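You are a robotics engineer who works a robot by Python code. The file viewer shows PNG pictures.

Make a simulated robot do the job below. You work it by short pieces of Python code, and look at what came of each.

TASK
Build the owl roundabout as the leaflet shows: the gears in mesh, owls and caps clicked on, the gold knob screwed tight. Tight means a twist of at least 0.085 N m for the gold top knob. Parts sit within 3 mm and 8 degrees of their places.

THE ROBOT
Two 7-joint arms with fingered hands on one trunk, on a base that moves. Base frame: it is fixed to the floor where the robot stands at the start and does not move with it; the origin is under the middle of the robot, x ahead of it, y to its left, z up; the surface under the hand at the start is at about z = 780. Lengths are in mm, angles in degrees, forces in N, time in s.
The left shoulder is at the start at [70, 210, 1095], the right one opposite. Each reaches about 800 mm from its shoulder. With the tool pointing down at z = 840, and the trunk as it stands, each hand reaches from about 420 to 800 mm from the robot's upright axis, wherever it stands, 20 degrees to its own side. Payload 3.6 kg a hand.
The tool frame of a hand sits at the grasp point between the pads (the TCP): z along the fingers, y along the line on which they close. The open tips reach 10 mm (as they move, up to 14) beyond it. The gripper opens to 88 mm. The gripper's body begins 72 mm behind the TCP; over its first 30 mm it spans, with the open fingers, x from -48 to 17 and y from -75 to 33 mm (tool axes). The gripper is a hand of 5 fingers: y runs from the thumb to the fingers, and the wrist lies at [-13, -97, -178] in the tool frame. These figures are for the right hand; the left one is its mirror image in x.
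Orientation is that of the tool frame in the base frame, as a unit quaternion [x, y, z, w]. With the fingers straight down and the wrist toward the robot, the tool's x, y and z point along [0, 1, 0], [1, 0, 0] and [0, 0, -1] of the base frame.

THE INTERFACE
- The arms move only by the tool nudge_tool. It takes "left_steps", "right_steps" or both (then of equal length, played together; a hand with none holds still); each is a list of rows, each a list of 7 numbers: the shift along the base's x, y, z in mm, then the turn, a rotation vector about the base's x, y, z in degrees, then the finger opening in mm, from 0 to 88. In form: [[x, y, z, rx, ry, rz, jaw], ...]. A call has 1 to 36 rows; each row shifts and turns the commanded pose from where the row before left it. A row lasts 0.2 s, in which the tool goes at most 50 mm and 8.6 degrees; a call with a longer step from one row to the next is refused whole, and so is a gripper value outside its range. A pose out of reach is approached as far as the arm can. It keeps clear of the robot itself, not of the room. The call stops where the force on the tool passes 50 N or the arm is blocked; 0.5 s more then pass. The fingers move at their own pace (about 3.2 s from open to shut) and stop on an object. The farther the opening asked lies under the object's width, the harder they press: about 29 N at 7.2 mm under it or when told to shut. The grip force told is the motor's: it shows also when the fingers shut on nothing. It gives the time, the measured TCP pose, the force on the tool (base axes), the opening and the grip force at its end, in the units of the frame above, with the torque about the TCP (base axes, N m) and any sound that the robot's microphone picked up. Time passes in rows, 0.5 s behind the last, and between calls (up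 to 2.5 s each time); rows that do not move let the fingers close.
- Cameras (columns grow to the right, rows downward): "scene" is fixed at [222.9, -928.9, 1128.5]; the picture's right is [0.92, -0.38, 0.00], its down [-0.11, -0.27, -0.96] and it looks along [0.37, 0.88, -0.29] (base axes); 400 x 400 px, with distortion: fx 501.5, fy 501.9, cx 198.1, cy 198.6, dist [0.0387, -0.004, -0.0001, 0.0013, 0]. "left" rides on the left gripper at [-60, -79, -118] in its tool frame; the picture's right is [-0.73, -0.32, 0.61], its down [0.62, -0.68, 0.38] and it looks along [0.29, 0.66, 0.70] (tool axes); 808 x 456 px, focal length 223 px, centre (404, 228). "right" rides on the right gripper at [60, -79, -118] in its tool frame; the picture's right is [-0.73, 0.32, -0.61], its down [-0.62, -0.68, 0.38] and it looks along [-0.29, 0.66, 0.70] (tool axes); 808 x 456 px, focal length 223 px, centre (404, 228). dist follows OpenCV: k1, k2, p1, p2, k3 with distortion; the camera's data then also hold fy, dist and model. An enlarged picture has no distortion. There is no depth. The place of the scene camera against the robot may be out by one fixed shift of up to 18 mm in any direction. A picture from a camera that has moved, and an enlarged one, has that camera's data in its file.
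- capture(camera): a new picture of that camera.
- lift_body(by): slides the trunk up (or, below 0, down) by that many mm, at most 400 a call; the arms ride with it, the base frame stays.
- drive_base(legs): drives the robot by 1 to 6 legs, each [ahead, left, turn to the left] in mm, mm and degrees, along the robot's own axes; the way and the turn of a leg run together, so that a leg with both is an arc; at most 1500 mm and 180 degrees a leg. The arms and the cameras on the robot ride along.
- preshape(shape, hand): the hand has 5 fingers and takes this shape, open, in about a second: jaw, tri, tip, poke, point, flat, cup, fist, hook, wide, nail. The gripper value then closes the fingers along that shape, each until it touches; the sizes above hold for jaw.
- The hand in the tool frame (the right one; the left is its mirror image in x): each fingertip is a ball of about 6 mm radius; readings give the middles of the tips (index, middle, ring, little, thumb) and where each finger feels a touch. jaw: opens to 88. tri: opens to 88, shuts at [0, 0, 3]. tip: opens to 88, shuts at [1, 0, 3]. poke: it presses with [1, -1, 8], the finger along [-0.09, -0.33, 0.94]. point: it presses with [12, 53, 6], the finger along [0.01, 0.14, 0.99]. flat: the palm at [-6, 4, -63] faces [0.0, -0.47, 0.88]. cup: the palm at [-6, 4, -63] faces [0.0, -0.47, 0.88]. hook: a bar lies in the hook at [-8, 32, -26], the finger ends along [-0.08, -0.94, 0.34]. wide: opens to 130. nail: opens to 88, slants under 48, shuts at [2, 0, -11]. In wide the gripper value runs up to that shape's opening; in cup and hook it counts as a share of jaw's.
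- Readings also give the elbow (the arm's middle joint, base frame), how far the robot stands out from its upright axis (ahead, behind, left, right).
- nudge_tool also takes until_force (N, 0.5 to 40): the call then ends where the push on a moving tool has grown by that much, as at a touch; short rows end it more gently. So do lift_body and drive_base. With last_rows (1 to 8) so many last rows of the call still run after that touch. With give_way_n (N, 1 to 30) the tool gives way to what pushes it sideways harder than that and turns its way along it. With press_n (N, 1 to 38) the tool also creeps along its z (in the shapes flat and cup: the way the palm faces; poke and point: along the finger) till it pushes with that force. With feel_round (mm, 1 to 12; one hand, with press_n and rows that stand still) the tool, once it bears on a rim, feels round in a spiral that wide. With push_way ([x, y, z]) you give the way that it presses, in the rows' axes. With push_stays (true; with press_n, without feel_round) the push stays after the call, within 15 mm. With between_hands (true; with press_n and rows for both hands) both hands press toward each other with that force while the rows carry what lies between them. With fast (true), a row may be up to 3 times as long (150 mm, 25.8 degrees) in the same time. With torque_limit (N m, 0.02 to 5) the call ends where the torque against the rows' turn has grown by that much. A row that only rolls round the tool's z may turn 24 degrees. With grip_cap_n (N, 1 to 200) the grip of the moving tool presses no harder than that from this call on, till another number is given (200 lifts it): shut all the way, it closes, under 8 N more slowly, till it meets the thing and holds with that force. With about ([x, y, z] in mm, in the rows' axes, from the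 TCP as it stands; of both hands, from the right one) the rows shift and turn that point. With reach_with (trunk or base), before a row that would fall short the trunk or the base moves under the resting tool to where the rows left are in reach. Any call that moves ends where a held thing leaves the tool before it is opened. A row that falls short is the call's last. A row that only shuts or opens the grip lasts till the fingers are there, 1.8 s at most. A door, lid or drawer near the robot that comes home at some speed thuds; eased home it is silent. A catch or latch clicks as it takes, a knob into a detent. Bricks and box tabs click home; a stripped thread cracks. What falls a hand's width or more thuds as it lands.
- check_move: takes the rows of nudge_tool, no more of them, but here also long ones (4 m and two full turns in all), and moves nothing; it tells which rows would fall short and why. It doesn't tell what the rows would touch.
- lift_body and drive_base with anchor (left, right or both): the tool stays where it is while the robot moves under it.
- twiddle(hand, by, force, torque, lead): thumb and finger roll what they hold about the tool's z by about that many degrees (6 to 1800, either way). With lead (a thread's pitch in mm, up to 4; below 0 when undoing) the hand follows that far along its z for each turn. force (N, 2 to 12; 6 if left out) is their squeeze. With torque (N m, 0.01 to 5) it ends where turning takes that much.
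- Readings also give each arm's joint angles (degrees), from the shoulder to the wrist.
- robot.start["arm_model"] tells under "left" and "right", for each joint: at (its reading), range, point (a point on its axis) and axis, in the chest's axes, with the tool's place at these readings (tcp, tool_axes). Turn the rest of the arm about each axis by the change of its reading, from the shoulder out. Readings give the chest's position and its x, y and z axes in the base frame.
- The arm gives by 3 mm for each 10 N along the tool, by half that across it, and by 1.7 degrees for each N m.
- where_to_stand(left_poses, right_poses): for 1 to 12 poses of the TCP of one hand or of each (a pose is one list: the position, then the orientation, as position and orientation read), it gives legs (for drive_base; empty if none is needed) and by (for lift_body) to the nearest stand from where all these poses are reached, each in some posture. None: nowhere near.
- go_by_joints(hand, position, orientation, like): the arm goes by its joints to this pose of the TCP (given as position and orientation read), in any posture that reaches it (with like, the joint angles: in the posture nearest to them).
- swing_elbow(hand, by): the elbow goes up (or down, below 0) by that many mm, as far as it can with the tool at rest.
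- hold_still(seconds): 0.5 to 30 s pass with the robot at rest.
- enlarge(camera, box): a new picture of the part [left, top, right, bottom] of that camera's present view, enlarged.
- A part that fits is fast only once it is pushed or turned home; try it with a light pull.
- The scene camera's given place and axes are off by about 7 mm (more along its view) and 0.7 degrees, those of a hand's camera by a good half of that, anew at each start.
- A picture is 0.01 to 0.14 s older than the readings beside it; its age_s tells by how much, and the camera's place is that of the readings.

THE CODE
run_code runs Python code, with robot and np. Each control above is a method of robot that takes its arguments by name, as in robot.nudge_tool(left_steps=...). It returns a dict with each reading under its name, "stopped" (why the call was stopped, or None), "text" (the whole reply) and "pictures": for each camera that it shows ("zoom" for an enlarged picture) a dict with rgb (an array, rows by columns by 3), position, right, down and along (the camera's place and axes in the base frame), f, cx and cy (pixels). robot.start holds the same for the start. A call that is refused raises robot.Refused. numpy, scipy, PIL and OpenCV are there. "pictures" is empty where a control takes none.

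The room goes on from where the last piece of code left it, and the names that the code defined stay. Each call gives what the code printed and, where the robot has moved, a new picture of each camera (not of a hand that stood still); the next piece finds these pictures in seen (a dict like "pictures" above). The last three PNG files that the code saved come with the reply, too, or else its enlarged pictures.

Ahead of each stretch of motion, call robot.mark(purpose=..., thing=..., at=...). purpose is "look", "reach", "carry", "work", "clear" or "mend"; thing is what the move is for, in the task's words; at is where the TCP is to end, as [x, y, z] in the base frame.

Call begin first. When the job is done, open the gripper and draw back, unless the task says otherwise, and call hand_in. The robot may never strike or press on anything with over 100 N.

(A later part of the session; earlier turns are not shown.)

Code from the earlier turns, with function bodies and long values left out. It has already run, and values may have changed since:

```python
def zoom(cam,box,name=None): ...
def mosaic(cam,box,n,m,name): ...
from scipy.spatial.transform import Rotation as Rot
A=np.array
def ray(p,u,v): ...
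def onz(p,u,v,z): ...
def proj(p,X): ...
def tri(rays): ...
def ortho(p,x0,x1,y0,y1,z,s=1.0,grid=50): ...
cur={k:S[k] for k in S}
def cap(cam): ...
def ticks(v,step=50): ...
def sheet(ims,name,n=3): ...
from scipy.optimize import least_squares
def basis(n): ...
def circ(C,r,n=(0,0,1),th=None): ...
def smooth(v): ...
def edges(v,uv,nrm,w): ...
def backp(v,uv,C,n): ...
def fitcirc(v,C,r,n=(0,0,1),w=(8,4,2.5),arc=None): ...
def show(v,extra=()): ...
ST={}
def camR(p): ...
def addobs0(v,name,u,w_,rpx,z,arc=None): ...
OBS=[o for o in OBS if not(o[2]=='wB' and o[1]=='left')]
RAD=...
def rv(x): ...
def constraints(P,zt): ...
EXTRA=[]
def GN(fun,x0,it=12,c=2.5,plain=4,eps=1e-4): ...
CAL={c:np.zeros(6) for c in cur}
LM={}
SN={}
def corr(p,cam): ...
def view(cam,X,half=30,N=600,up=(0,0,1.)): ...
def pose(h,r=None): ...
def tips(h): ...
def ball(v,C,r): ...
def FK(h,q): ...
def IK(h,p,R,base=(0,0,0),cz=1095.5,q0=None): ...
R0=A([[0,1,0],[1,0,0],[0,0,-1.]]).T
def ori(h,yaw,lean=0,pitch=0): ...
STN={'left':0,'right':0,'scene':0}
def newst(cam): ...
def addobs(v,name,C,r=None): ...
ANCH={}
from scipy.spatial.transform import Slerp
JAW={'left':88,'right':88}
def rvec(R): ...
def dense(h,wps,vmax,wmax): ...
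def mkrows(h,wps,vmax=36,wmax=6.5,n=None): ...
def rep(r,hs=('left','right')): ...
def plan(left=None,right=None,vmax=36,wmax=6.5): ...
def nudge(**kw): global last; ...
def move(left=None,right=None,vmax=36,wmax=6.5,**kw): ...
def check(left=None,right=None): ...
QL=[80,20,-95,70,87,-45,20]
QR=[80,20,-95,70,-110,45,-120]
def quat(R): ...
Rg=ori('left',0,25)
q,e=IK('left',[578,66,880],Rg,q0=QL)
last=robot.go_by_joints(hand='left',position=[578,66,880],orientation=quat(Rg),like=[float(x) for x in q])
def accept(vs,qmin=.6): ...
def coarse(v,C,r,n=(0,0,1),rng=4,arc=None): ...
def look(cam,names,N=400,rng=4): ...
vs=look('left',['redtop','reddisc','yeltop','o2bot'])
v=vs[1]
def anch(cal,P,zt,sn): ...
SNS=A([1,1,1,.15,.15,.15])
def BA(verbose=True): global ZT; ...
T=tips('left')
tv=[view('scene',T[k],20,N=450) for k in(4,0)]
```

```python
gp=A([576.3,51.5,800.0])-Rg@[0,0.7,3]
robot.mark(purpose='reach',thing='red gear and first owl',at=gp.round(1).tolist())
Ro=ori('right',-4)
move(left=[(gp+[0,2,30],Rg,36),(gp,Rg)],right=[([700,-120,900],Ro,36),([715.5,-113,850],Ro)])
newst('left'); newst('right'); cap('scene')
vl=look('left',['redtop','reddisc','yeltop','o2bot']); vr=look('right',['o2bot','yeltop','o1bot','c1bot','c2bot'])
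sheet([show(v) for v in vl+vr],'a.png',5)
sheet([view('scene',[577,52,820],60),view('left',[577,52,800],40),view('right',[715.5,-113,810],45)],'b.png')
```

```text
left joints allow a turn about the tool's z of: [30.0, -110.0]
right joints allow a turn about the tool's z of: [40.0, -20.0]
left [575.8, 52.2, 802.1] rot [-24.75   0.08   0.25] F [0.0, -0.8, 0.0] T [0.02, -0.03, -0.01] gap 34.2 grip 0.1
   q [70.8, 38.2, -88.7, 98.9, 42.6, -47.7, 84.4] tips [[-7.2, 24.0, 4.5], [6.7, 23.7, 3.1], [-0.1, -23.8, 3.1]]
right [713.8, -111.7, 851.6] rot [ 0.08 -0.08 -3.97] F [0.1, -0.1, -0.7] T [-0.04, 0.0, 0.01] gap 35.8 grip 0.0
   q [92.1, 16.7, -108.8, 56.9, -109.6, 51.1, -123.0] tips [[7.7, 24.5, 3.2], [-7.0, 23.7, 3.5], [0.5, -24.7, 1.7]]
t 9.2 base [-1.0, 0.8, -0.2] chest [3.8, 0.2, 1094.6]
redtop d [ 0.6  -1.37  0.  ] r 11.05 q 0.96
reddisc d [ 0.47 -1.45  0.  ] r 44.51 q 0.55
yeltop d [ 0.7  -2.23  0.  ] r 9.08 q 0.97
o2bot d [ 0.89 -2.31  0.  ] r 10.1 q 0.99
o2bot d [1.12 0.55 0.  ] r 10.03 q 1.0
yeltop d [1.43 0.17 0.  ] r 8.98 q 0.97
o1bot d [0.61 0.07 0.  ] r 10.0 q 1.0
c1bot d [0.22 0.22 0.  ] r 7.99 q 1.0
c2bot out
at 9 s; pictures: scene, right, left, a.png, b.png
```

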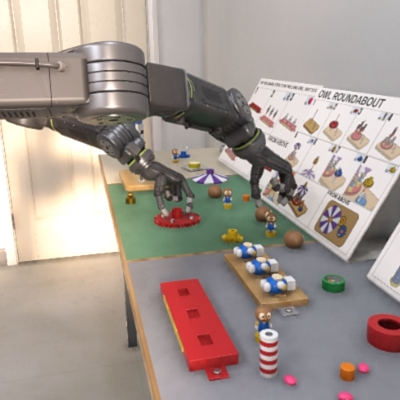

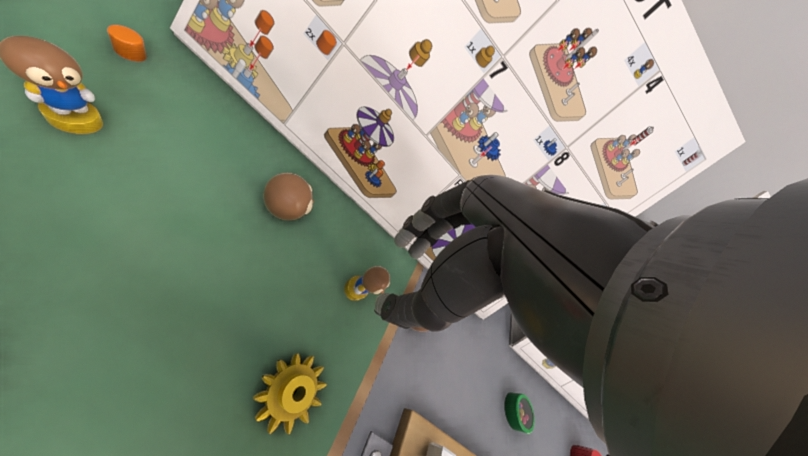

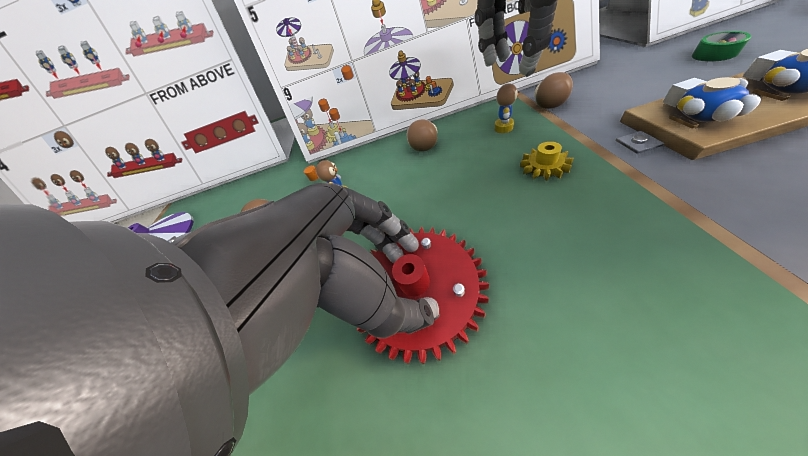

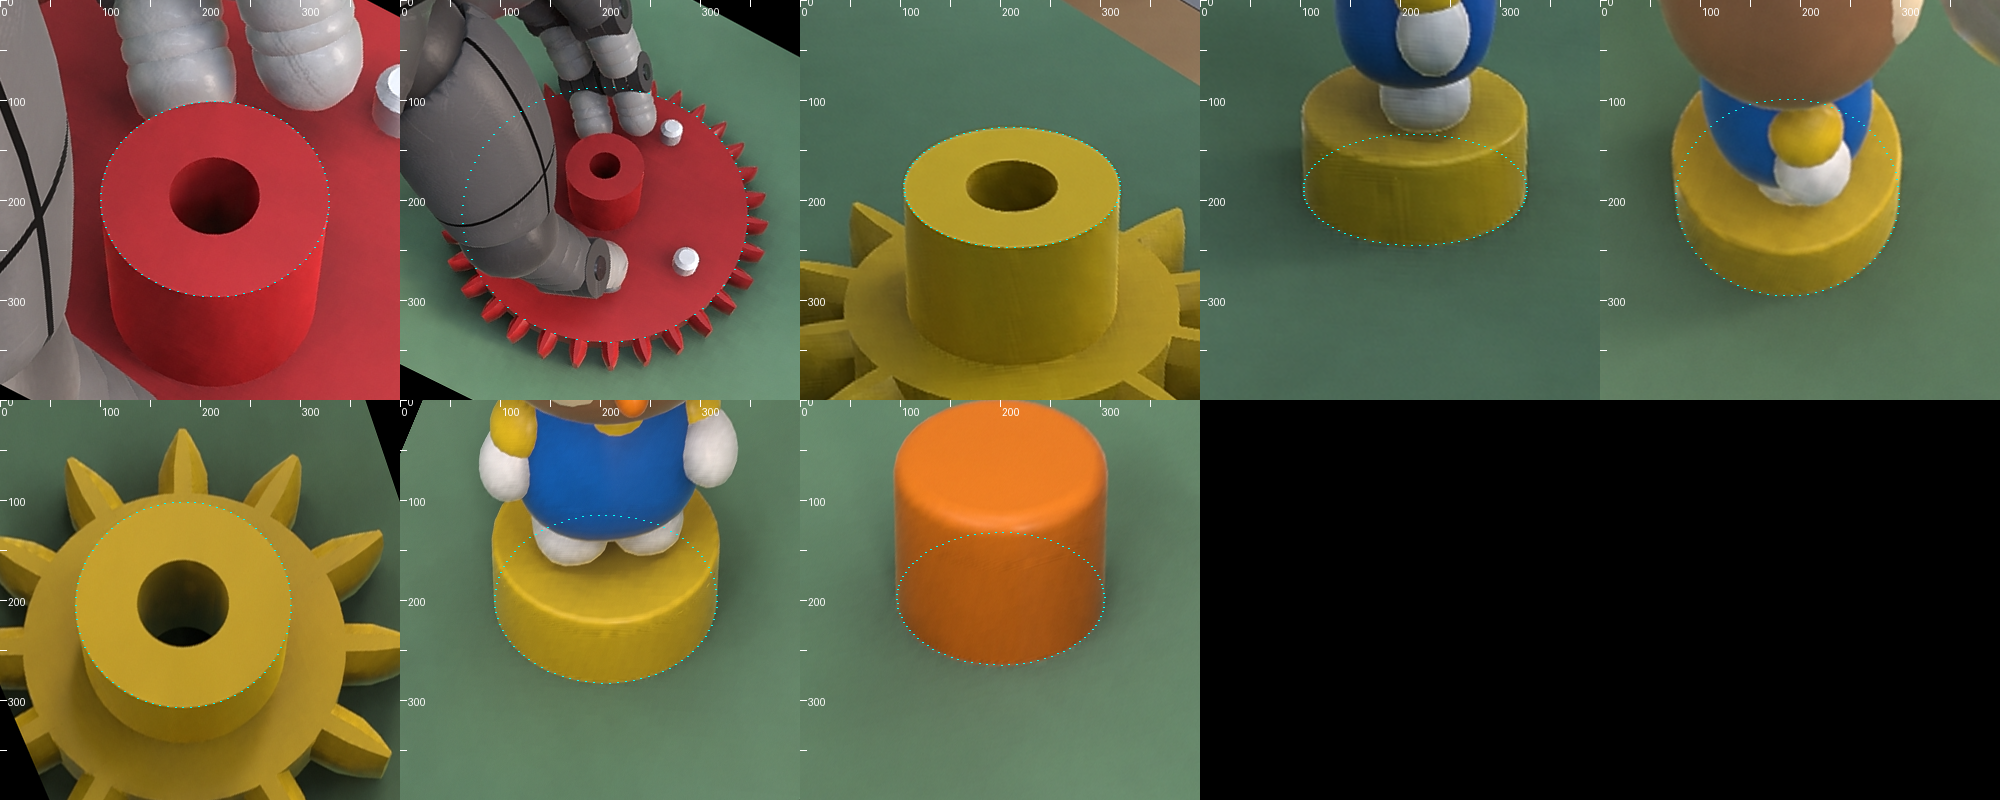

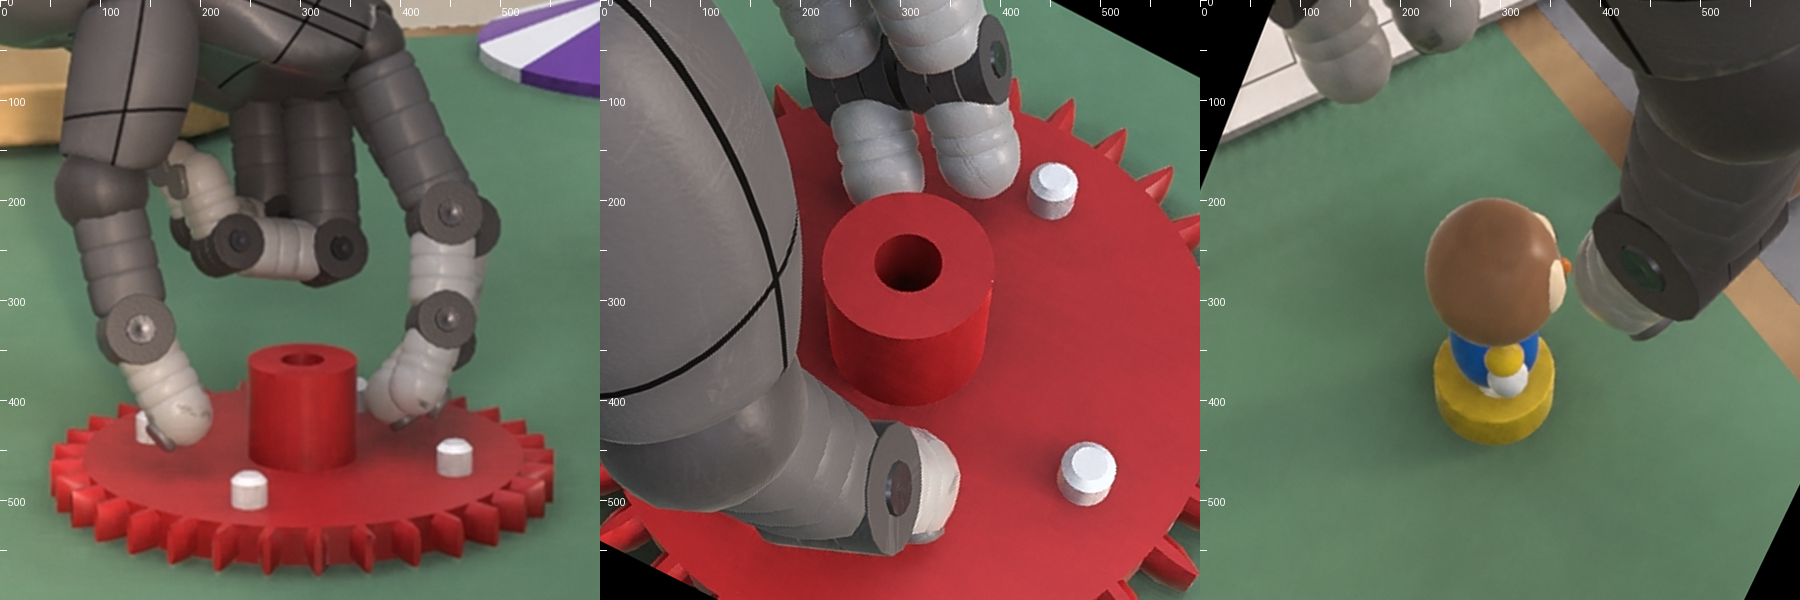

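```python
accept(vl+vr)
BA(['redtop','o2bot'])
def true_view(cam,X,half,N=450):
    v=view(cam,X,half,N)
    if cam!='scene' and (STN[cam],cam) in SN:
        R=ST[STN[cam],cam][1]; e=SN[STN[cam],cam]; Q=rv(R@e[3:])
        v.update(position=v['position']+R@e[:3],right=Q@v['right'],down=Q@v['down'],along=Q@v['along'])
    return v
def true_pose(h):
    p,R=pose(h); c,Rc=ST[STN[h],h]; e=SN[STN[h],h]; Q=rv(Rc@e[3:])
    return c+Rc@e[:3]+Q@(p-c),Q@R
ims=[];TV={}
for h,cams in[('left',['left','scene','right']),('right',['right','scene','left'])]:
    p,R=true_pose(h); T=A(last[h+'_fingertips'])@R.T+p; print(h,p)
    for c in cams:
        v=true_view(c,p,36,600); TV[h,c]=v; ims.append(show(v,[ball(v,T[i],6) for i in(0,1,4)]))
sheet(ims,'a.png')
```

```text
skip reddisc
  res (0, 'scene', 'tipleft4') [-3.83  0.11 -0.77]
chi2 117.7 n 72 zt 779.47 0.62
left [-1.59 -3.9   1.89  0.06  0.06  0.04] +- [0.51 0.48 0.53 0.11 0.13 0.13]
right [-0.67  1.11  2.86  0.14 -0.05  0.21] +- [0.48 0.48 0.47 0.13 0.13 0.13]
scene [ 1.99 -8.85 -3.23  0.56 -0.12  0.88] +- [2.19 0.81 1.31 0.03 0.12 0.07]
 st (0, 'left') [-0.19 -0.33  0.32] [-0.04  0.05 -0.08]
 st (0, 'right') [-0.28 -0.8   0.09] [ 0.03 -0.04  0.01]
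 st (1, 'left') [ 1.54  0.48 -0.75] [ 0.06 -0.08  0.15]
 st (1, 'right') [-0.81 -0.19  0.37] [-0.03 -0.01 -0.12]
 st (2, 'left') [-0.05  0.91 -0.44] [ 0.04 -0.01  0.07]
redtop [578.09  52.16 807.46] [0.61 0.57 0.61]
o2bot [ 715.9  -113.36  779.5 ] [0.68 0.66 0.65]
left [575.76  53.31 801.68]
right [ 712.89 -112.1   852.03]
at 9 s; pictures: a.png
```

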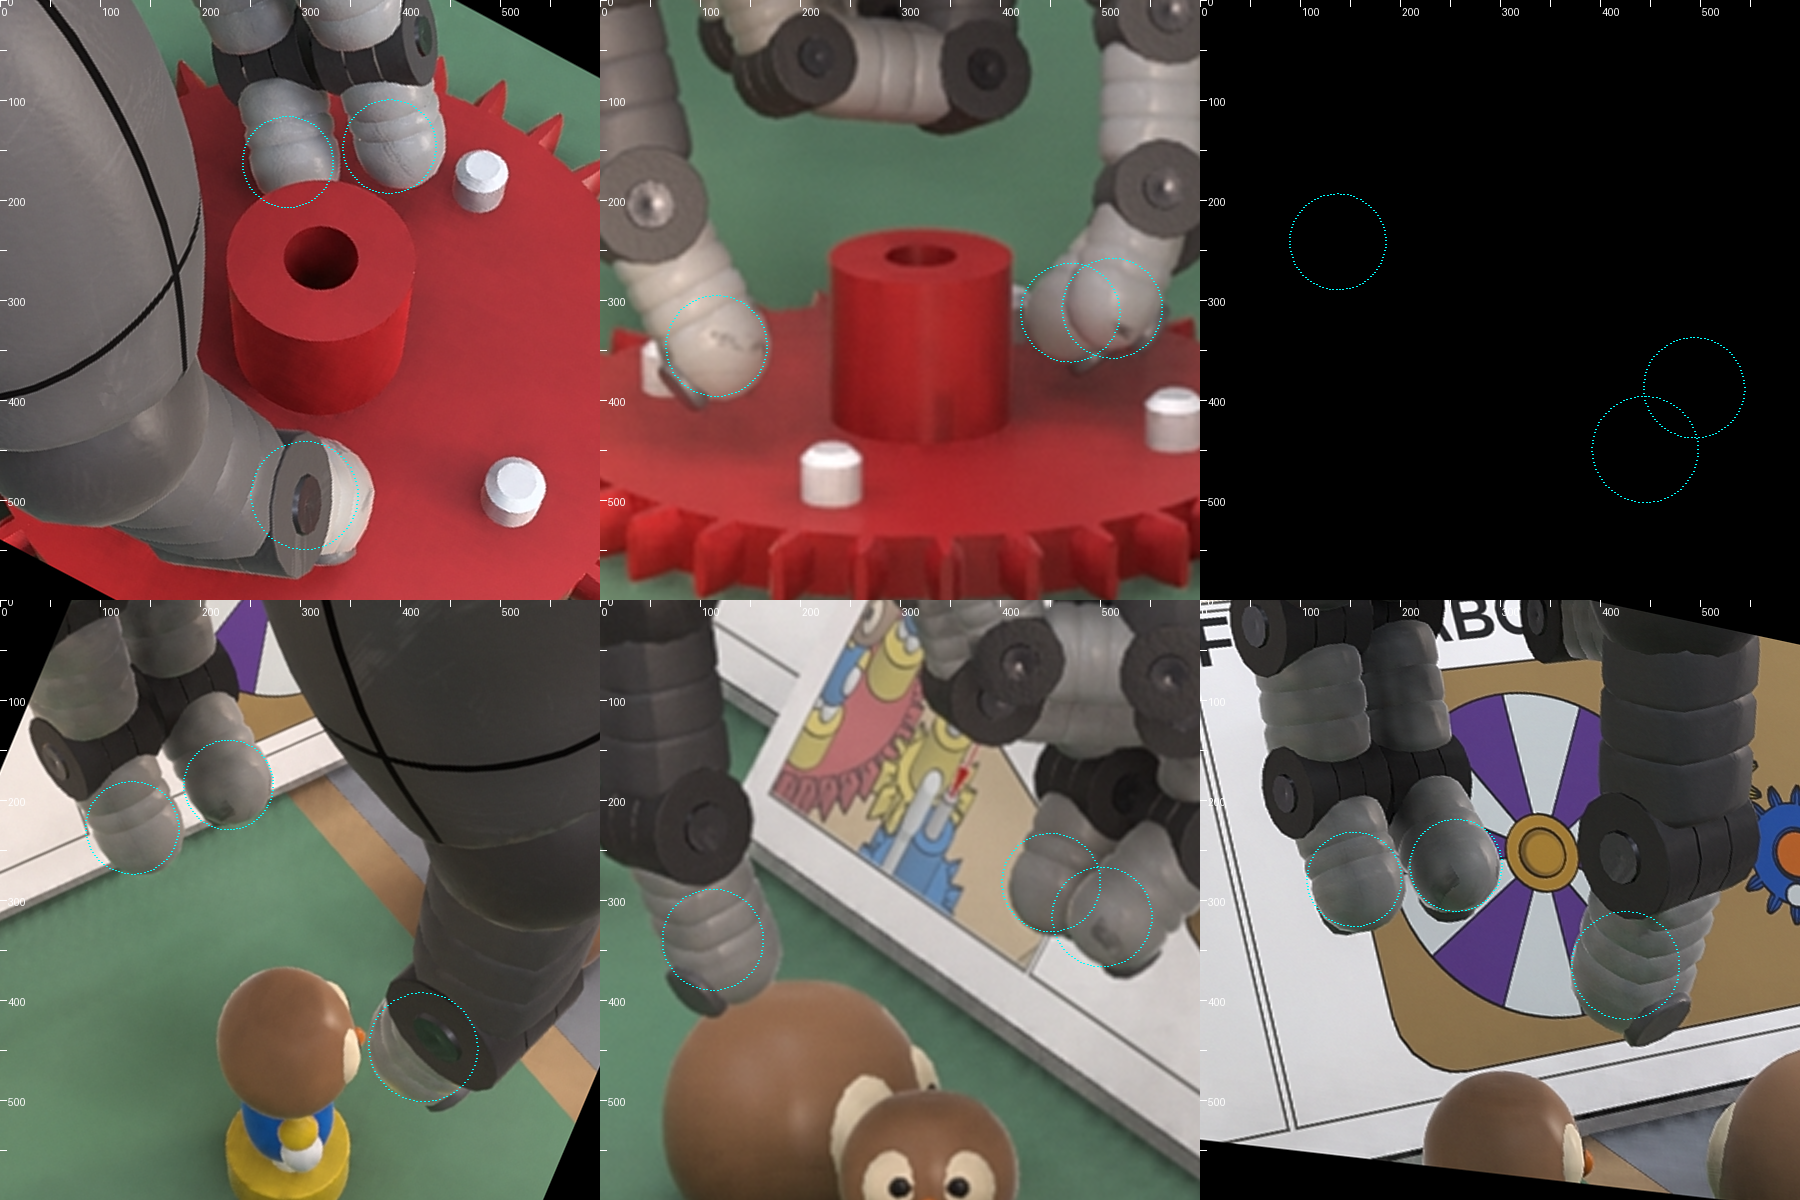

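```python
def rel(h,d,R=None,jaw=None): return (pose(h)[0]+A(d,float),R,jaw)
def fitball(v,C,r,a0=-180,a1=180,w=(10,4,2.5)):
    C=A(C,float); D=np.linalg.norm(C-v['position']); c=proj(v,C); rp=r*v['f']/D
    th=np.radians(np.linspace(a0,a1,90)); nr=np.stack([np.sin(th),-np.cos(th)],1)
    for ww in w:
        e,g,ok=edges(v,c+rp*nr,nr,ww)
        s=least_squares(lambda x:np.linalg.norm(e[ok]-x[:2],axis=1)-x[2],[*c,rp],loss='cauchy',f_scale=1); c=s.x[:2]; rp=s.x[2]
    o,d=ray(v,*c); v['ov'].append(ball(v,o+d*D,rp*D/v['f'])); return (o,d),rp*D/v['f']
H=LM['o2bot']+[0,0,37.3]; rs=[]
for c in['left','right','scene']:
    v=true_view(c,H,16,400); ry,rr=fitball(v,H,10.2); rs.append(ry); print(rr)
print(tri(rs),LM['o2bot'])
HC=tri(rs)[0][2]-LM['o2bot'][2]; print(HC)
tgt=LM['o2bot']+[0,0,HC]-Ro@[0,0.7,3.0]
d=tgt-true_pose('right')[0]; print(d)
robot.mark(purpose='reach',thing='first owl',at=tgt.round(1).tolist())
move(left=[rel('left',[1.6,0.9,0])],right=[rel('right',[d[0],d[1],-14]),rel('right',d)],vmax=16)
newst('left'); newst('right'); cap('scene')
vl=look('left',['redtop','yeltop','o2bot']); vr=look('right',['o2bot','yeltop','o1bot','c1bot'])
def intool(h,X):
    p,R=pose(h); return R.T@(A(X)-p)
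print('hub in tool',intool('left',vl[0]['fit'][1]-[0,0,8]),'head in tool',intool('right',vr[0]['fit'][1]+[0,0,HC]))
sheet([view('scene',H,36),view('left',H,36),view('right',H,36),view('scene',[578,52,800],36),view('left',[578,52,800],36)],'b.png')
```

```text
10.28288074304162
10.562758237618413
10.753377771678633
(array([ 715.88, -113.63,  816.68]), [0.24, 0.22, 0.12]) [ 715.9  -113.36  779.5 ]
37.1750258213026
[  2.31  -1.21 -32.35]
left joints allow a turn about the tool's z of: [30.0, -110.0]
right joints allow a turn about the tool's z of: [40.0, -20.0]
left [577.8, 53.0, 801.4] rot [-24.75   0.08   0.25] F [0.4, 0.7, 0.2] T [0.02, 0.01, 0.01] gap 34.2 grip 0.0
   q [70.9, 38.1, -88.7, 98.5, 42.9, -47.5, 84.0] tips [[-7.2, 24.0, 4.5], [6.7, 23.7, 3.1], [-0.1, -23.8, 3.1]]
right [717.2, -113.0, 819.1] rot [ 0.08 -0.08 -3.97] F [0.6, -0.2, -0.3] T [-0.05, 0.0, 0.02] gap 35.8 grip 0.1
   q [88.5, 15.1, -109.5, 53.0, -110.8, 47.9, -123.1] tips [[7.7, 24.5, 3.2], [-7.0, 23.7, 3.5], [0.5, -24.7, 1.7]]
t 10.7 base [-1.0, 0.8, -0.2] chest [3.9, 0.2, 1094.6]
redtop d [ 0.57 -0.48  0.  ] r 11.11 q 0.95
yeltop d [ 1.2  -1.72  0.  ] r 9.11 q 0.97
o2bot d [ 1.5  -1.36  0.  ] r 10.11 q 1.0
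o2bot d [1.04 0.75 0.  ] r 10.07 q 1.0
yeltop d [0.91 0.59 0.  ] r 9.04 q 0.89
o1bot d [0.69 1.11 0.  ] r 10.04 q 0.96
c1bot out
hub in tool [-0.39  0.85  2.31] head in tool [ 0.37 -0.29  2.42]
at 11 s; pictures: scene, right, b.png
```

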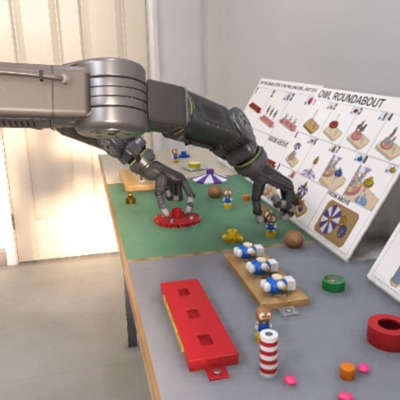

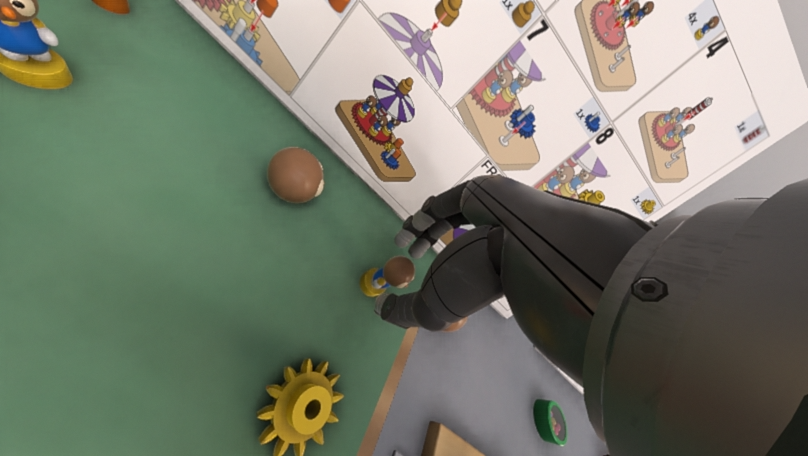

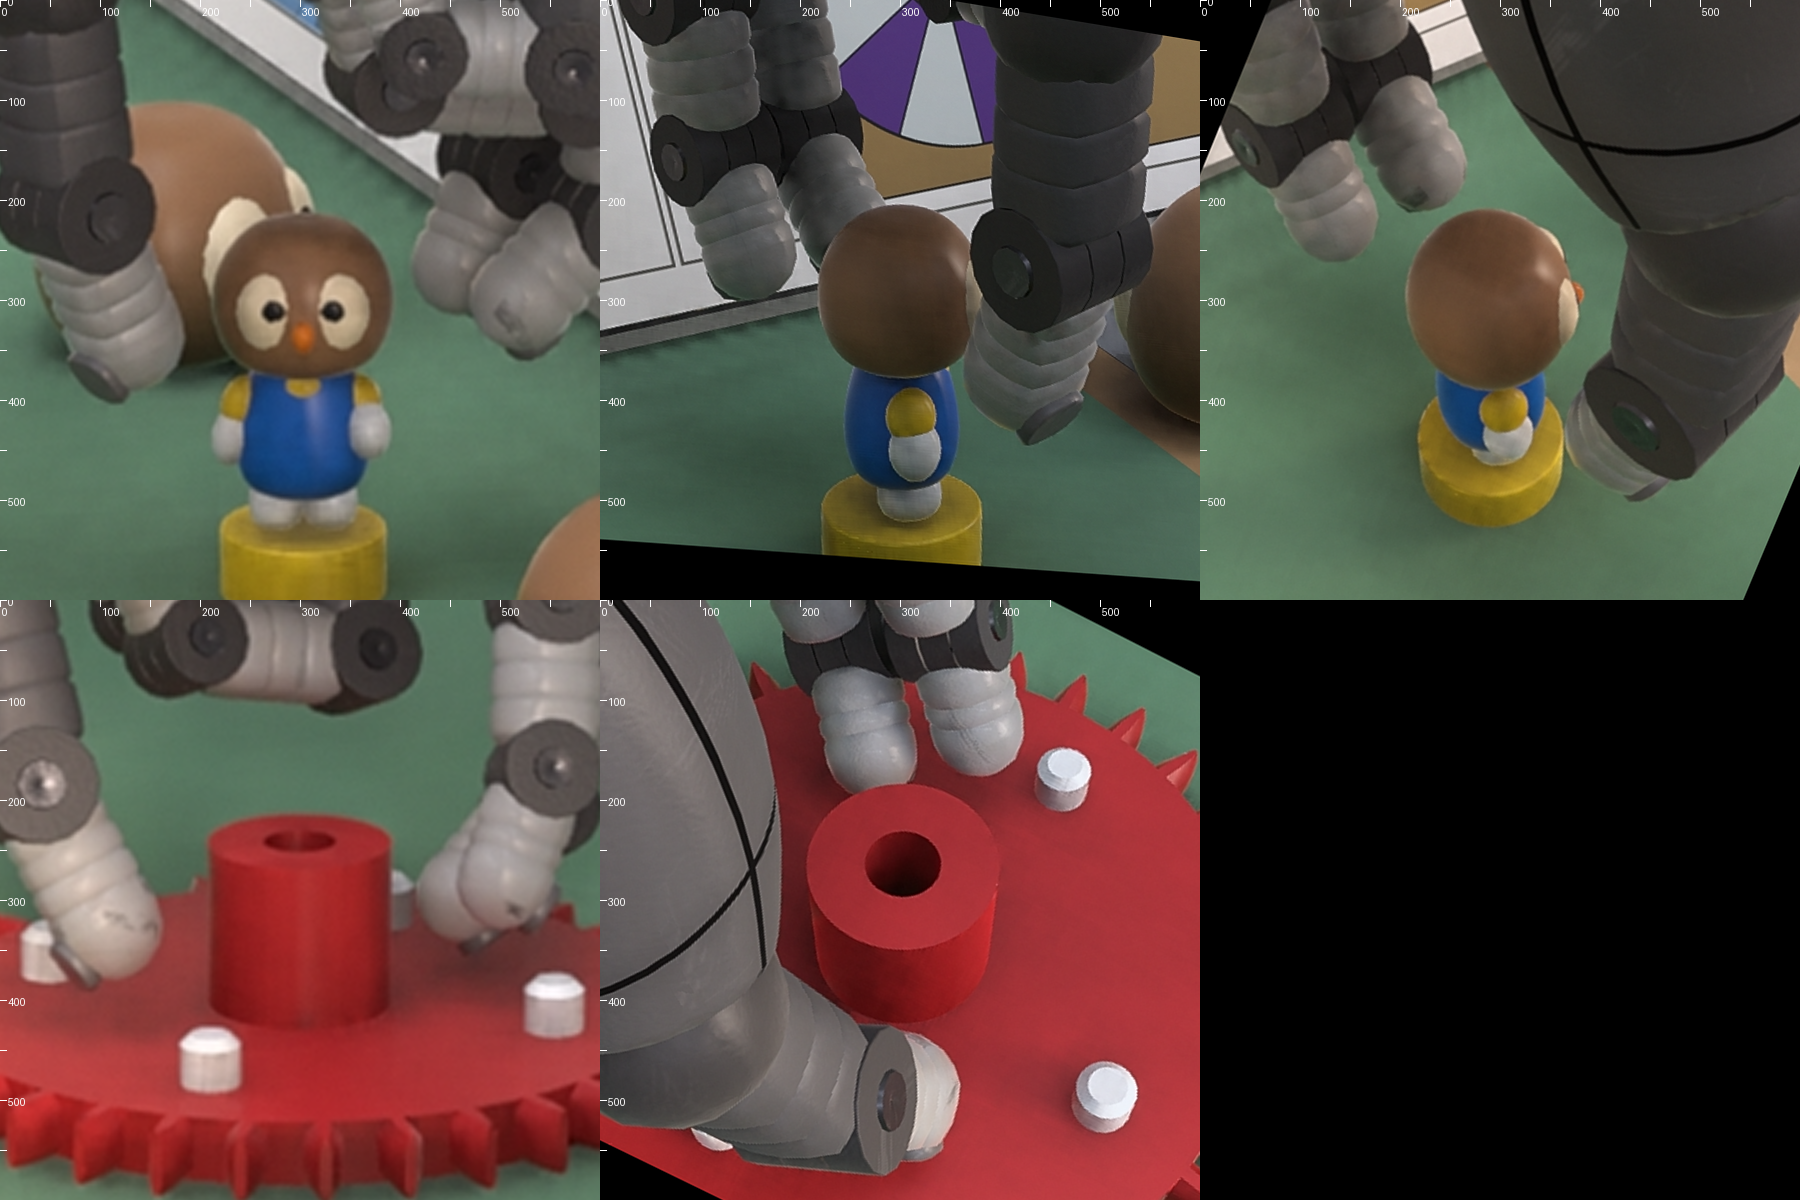

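```python
accept(vl+vr)
def grip(hs,jaw,cap_n=None,n=1,**kw):
    if isinstance(hs,str): hs=[hs]
    k={h+'_steps':[[0,0,0,0,0,0,jaw]]*n for h in hs}
    if cap_n: k['grip_cap_n']=cap_n
    return nudge(**k,**kw)
r=grip(['left','right'],0,12)
print(r['text'])
for c in cur: cap(c)
vl=look('left',['redtop','reddisc']); vr=look('right',['o2bot'])
sheet([view('scene',H,36),view('left',H,36),view('right',H,36),view('scene',[578,52,800],36),view('left',[578,52,800],36)],'b.png')
```

```text
left_mean force: [0.23, 0.04, 0.04]
left_touch: [[-5.9, 7.5, 2.9], [5.8, 8.9, 3.6], -, -, [1.9, -11.1, 2.2]]
right_mean force: [-0.13, -0.11, 0.15]
right_touch: [[5.9, 8.7, 2.7], [-6.6, 9.3, 2.5], -, -, [-1.3, -9.7, 3.2]]
left joints allow a turn about the tool's z of: [30.0, -110.0]
right joints allow a turn about the tool's z of: [40.0, -20.0]
left [577.7, 53.0, 801.3] rot [-24.75   0.08   0.25] F [0.4, 0.0, 0.6] T [0.03, -0.04, 0.0] gap 13.6 grip 8.2
   q [70.9, 38.1, -88.7, 98.6, 42.8, -47.5, 84.0] tips [[-7.8, 10.7, 4.4], [7.0, 12.9, 2.3], [1.2, -15.6, 2.7]]
right [717.1, -113.1, 818.9] rot [ 0.08 -0.08 -3.97] F [0.3, 0.4, 0.1] T [-0.01, -0.02, -0.01] gap 12.6 grip 11.7
   q [88.5, 15.1, -109.5, 53.1, -110.9, 47.9, -123.0] tips [[6.7, 11.9, 3.9], [-8.1, 11.3, 3.4], [0.8, -14.7, 1.7]]
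t 12.6 base [-1.0, 0.8, -0.2] chest [3.9, 0.2, 1094.6]
clock: 12.6
left_position: [577.7, 53.0, 801.3]
left_orientation: [0.689, 0.692, -0.152, 0.151]
left_force: [0.4, 0.0, 0.6]
left_mean force: [0.23, 0.04, 0.04]
left_wrist_torque: [0.03, -0.04, 0.0]
left_finger_gap: 13.6
left_grip_force: 8.2
left_shape: tri
left_fingertips: [[-7.8, 10.7, 4.4], [7.0, 12.9, 2.3], [21.1, -5.4, -52.0], [31.2, -6.1, -57.7], [1.2, -15.6, 2.7]]
left_touch: [[-5.9, 7.5, 2.9], [5.8, 8.9, 3.6], -, -, [1.9, -11.1, 2.2]]
left_joint angles: [70.9, 38.1, -88.7, 98.6, 42.8, -47.5, 84.0]
left_elbow: [314.3, 374.4, 1009.5]
right_position: [717.1, -113.1, 818.9]
right_orientation: [0.731, 0.682, 0.001, 0.0]
right_force: [0.3, 0.4, 0.1]
right_mean force: [-0.13, -0.11, 0.15]
right_wrist_torque: [-0.01, -0.02, -0.01]
right_finger_gap: 12.6
right_grip_force: 11.7
right_shape: tri
right_fingertips: [[6.7, 11.9, 3.9], [-8.1, 11.3, 3.4], [-21.1, -5.7, -50.9], [-31.0, -7.3, -56.0], [0.8, -14.7, 1.7]]
right_touch: [[5.9, 8.7, 2.7], [-6.6, 9.3, 2.5], -, -, [-1.3, -9.7, 3.2]]
right_joint angles: [88.5, 15.1, -109.5, 53.1, -110.9, 47.9, -123.0]
right_elbow: [373.0, -265.8, 1077.2]
left joints allow a turn about the tool's z of: [30.0, -110.0]
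right joints allow a turn about the tool's z of: [40.0, -20.0]
trunk travel left (down, up): [-631.0, 309.0]
robot x, y, heading: [-1.0, 0.8, -0.2]
stands out: [761.0, 267.0, 441.0, 339.0]
chest position: [3.9, 0.2, 1094.6]
chest axes: [[1.0, 0.0, -0.0037], [0.0, 1.0, -0.0003], [0.0037, 0.0003, 1.0]]
redtop d [-0.5  0.6  0. ] r 11.1 q 0.77
reddisc d [-0.74  0.55  0.  ] r 44.74 q 0.58
o2bot d [ 1.32 -0.18  0.  ] r 10.06 q 1.0
at 13 s; pictures: scene, right, left, b.png
```

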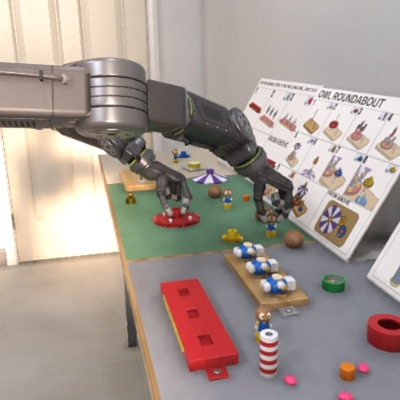

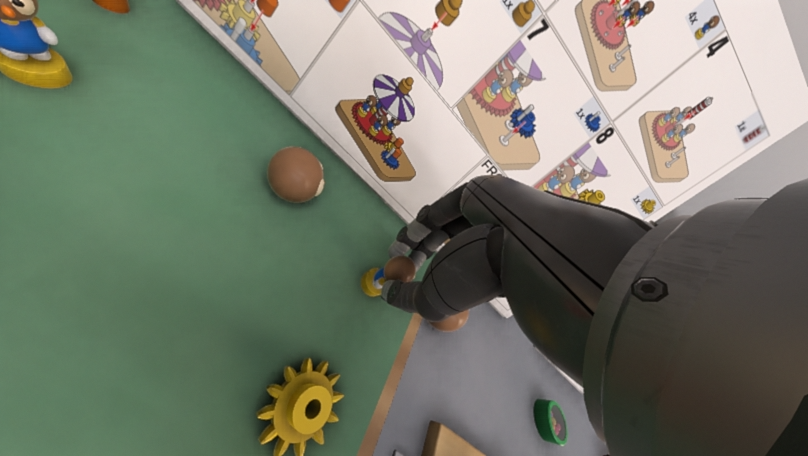

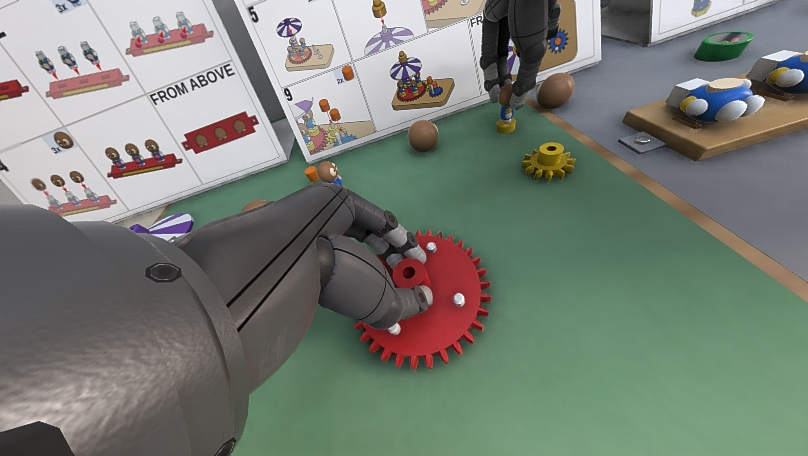

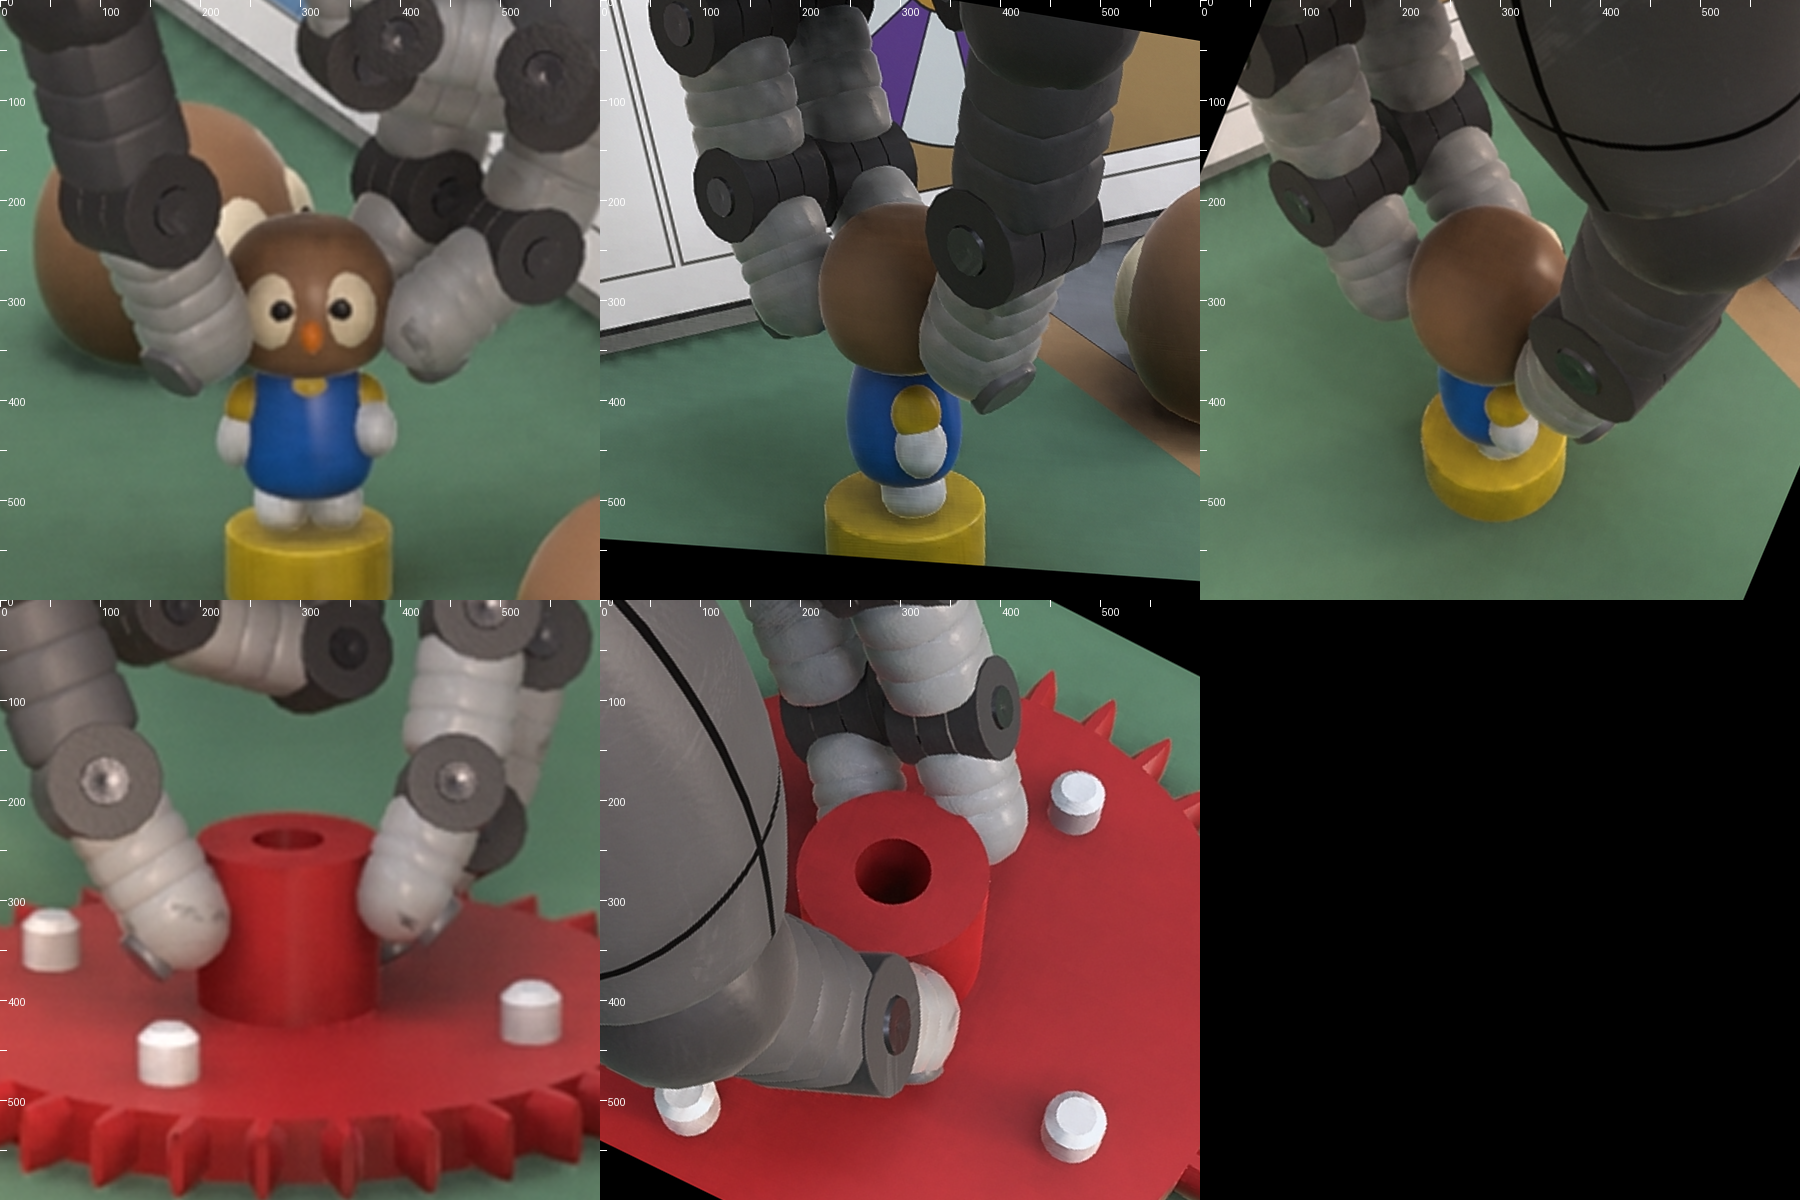

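```python
robot.mark(purpose='carry',thing='red gear (left hand) and first owl (right hand)',at=[615,452,950])
pl,_=pose('left'); pr,_=pose('right')
move(left=[(pl+[0,0,35],None,None,20),([482,83,972],ori('left',0,25))],right=[(pr+[0,0,35],None,None,20),([660,-105,885],ori('right',3)),([500,-80,885],ori('right',25))])
def drive(legs):
    global last
    last=robot.drive_base(legs=[[float(x) for x in l] for l in legs]); rep(last)
def leg_to(x,y,hd):
    bx,by,bh=last['robot x, y, heading']; d=rv([0,0,-bh])@[x-bx,y-by,0]; th=np.radians(hd-bh)
    k=1 if abs(th)<1e-3 else (th/2)/np.sin(th/2)
    d=rv([0,0,-(hd-bh)/2])@d*k
    return [d[0],d[1],hd-bh]
if last['left_finger_gap']>8 and last['right_finger_gap']>8 and not last['stopped']:
    l=leg_to(65,480,-8); print(l); drive([l])
newst('left'); newst('right'); cap('scene')
vl=look('left',['wP','wA','wB','cantop','knobrim','o1bot','c1bot']); vr=look('right',['wP','wA','wB','cantop','o4bot','blutop'])
sheet([show(v) for v in vl+vr],'a.png',5)
```

```text
left_touch: [[-5.8, 7.9, 2.7], [6.2, 8.9, 4.3], -, -, [0.9, -11.5, 1.6]]
right_touch: [[6.0, 7.9, 4.2], [-5.9, 8.3, 3.1], -, -, [-0.8, -11.2, 1.8]]
left joints allow a turn about the tool's z of: [130.0, -120.0]
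right joints allow a turn about the tool's z of: [120.0, -30.0]
left [483.7, 83.1, 973.0] rot [-25.24  -0.25   0.16] F [0.0, 0.5, -0.1] T [0.0, 0.01, -0.04] gap 12.8 grip 8.1
   q [89.3, 53.6, -81.2, 127.5, 62.4, -66.2, 87.9] tips [[-6.8, 11.0, 4.3], [6.4, 12.7, 4.0], [0.2, -15.3, 1.7]]
right [499.3, -81.5, 886.0] rot [ 0.08  0.08 24.91] F [-0.6, -0.1, -0.3] T [0.01, -0.03, 0.01] gap 12.5 grip 11.6
   q [102.8, 42.6, -110.1, 119.0, -121.3, 54.6, -115.5] tips [[6.7, 11.9, 3.9], [-8.1, 11.3, 3.4], [0.8, -14.7, 1.7]]
t 15.6 base [-1.0, 0.8, -0.2] chest [3.7, 0.7, 1091.6]
[np.float64(31.593907676506653), np.float64(483.0653936895309), -7.8]
left_touch: [[-4.9, 7.2, 2.8], [6.0, 9.5, 3.8], -, -, [2.0, -11.0, 1.9]]
right_touch: [[4.9, 7.7, 3.9], [-6.8, 7.6, 2.9], -, -, [-1.8, -11.0, 3.6]]
left [552.9, 502.4, 974.5] rot [-25.18   1.64  -7.44] F [0.3, -0.7, -0.5] T [0.01, 0.0, 0.0] gap 13.6 grip 8.5
   q [89.3, 53.6, -81.2, 127.6, 62.4, -66.3, 87.9] tips [[-6.8, 11.0, 4.3], [6.6, 12.8, 3.5], [0.2, -15.3, 1.7]]
right [548.2, 337.6, 886.3] rot [ 0.08  0.08 17.25] F [0.0, -0.6, -0.1] T [-0.03, 0.0, -0.03] gap 12.6 grip 12.3
   q [102.9, 42.5, -110.1, 119.0, -121.2, 54.7, -115.6] tips [[6.7, 11.9, 3.9], [-8.1, 11.3, 3.4], [0.8, -14.7, 1.7]]
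t 18.6 base [64.2, 486.4, -7.9] chest [67.5, 483.0, 1091.0]
wP d [-4.98 -1.36  0.  ] r 9.0 q 0.0
wA d [ 0.67 -1.93  0.  ] r 9.04 q 0.76
wB d [ 0.68 -1.99  0.  ] r 9.02 q 0.78
cantop d [ 0.79 -1.37  0.  ] r 11.01 q 0.81
knobrim d [ 0.82 -2.52  0.  ] r 12.6 q 0.79
o1bot d [ 1.2  -2.21  0.  ] r 10.09 q 0.52
c1bot d [ 1.08 -1.67  0.  ] r 7.94 q 0.8
wP d [1.71 0.87 0.  ] r 9.05 q 0.78
wA d [1.93 0.67 0.  ] r 9.06 q 0.73
wB d [1.9 0.6 0. ] r 9.04 q 0.72
cantop d [2.34 1.11 0.  ] r 11.0 q 0.92
o4bot d [1.01 1.88 0.  ] r 10.0 q 0.89
blutop d [0.44 2.71 0.  ] r 8.96 q 0.92
at 19 s; pictures: scene, right, left, a.png
```

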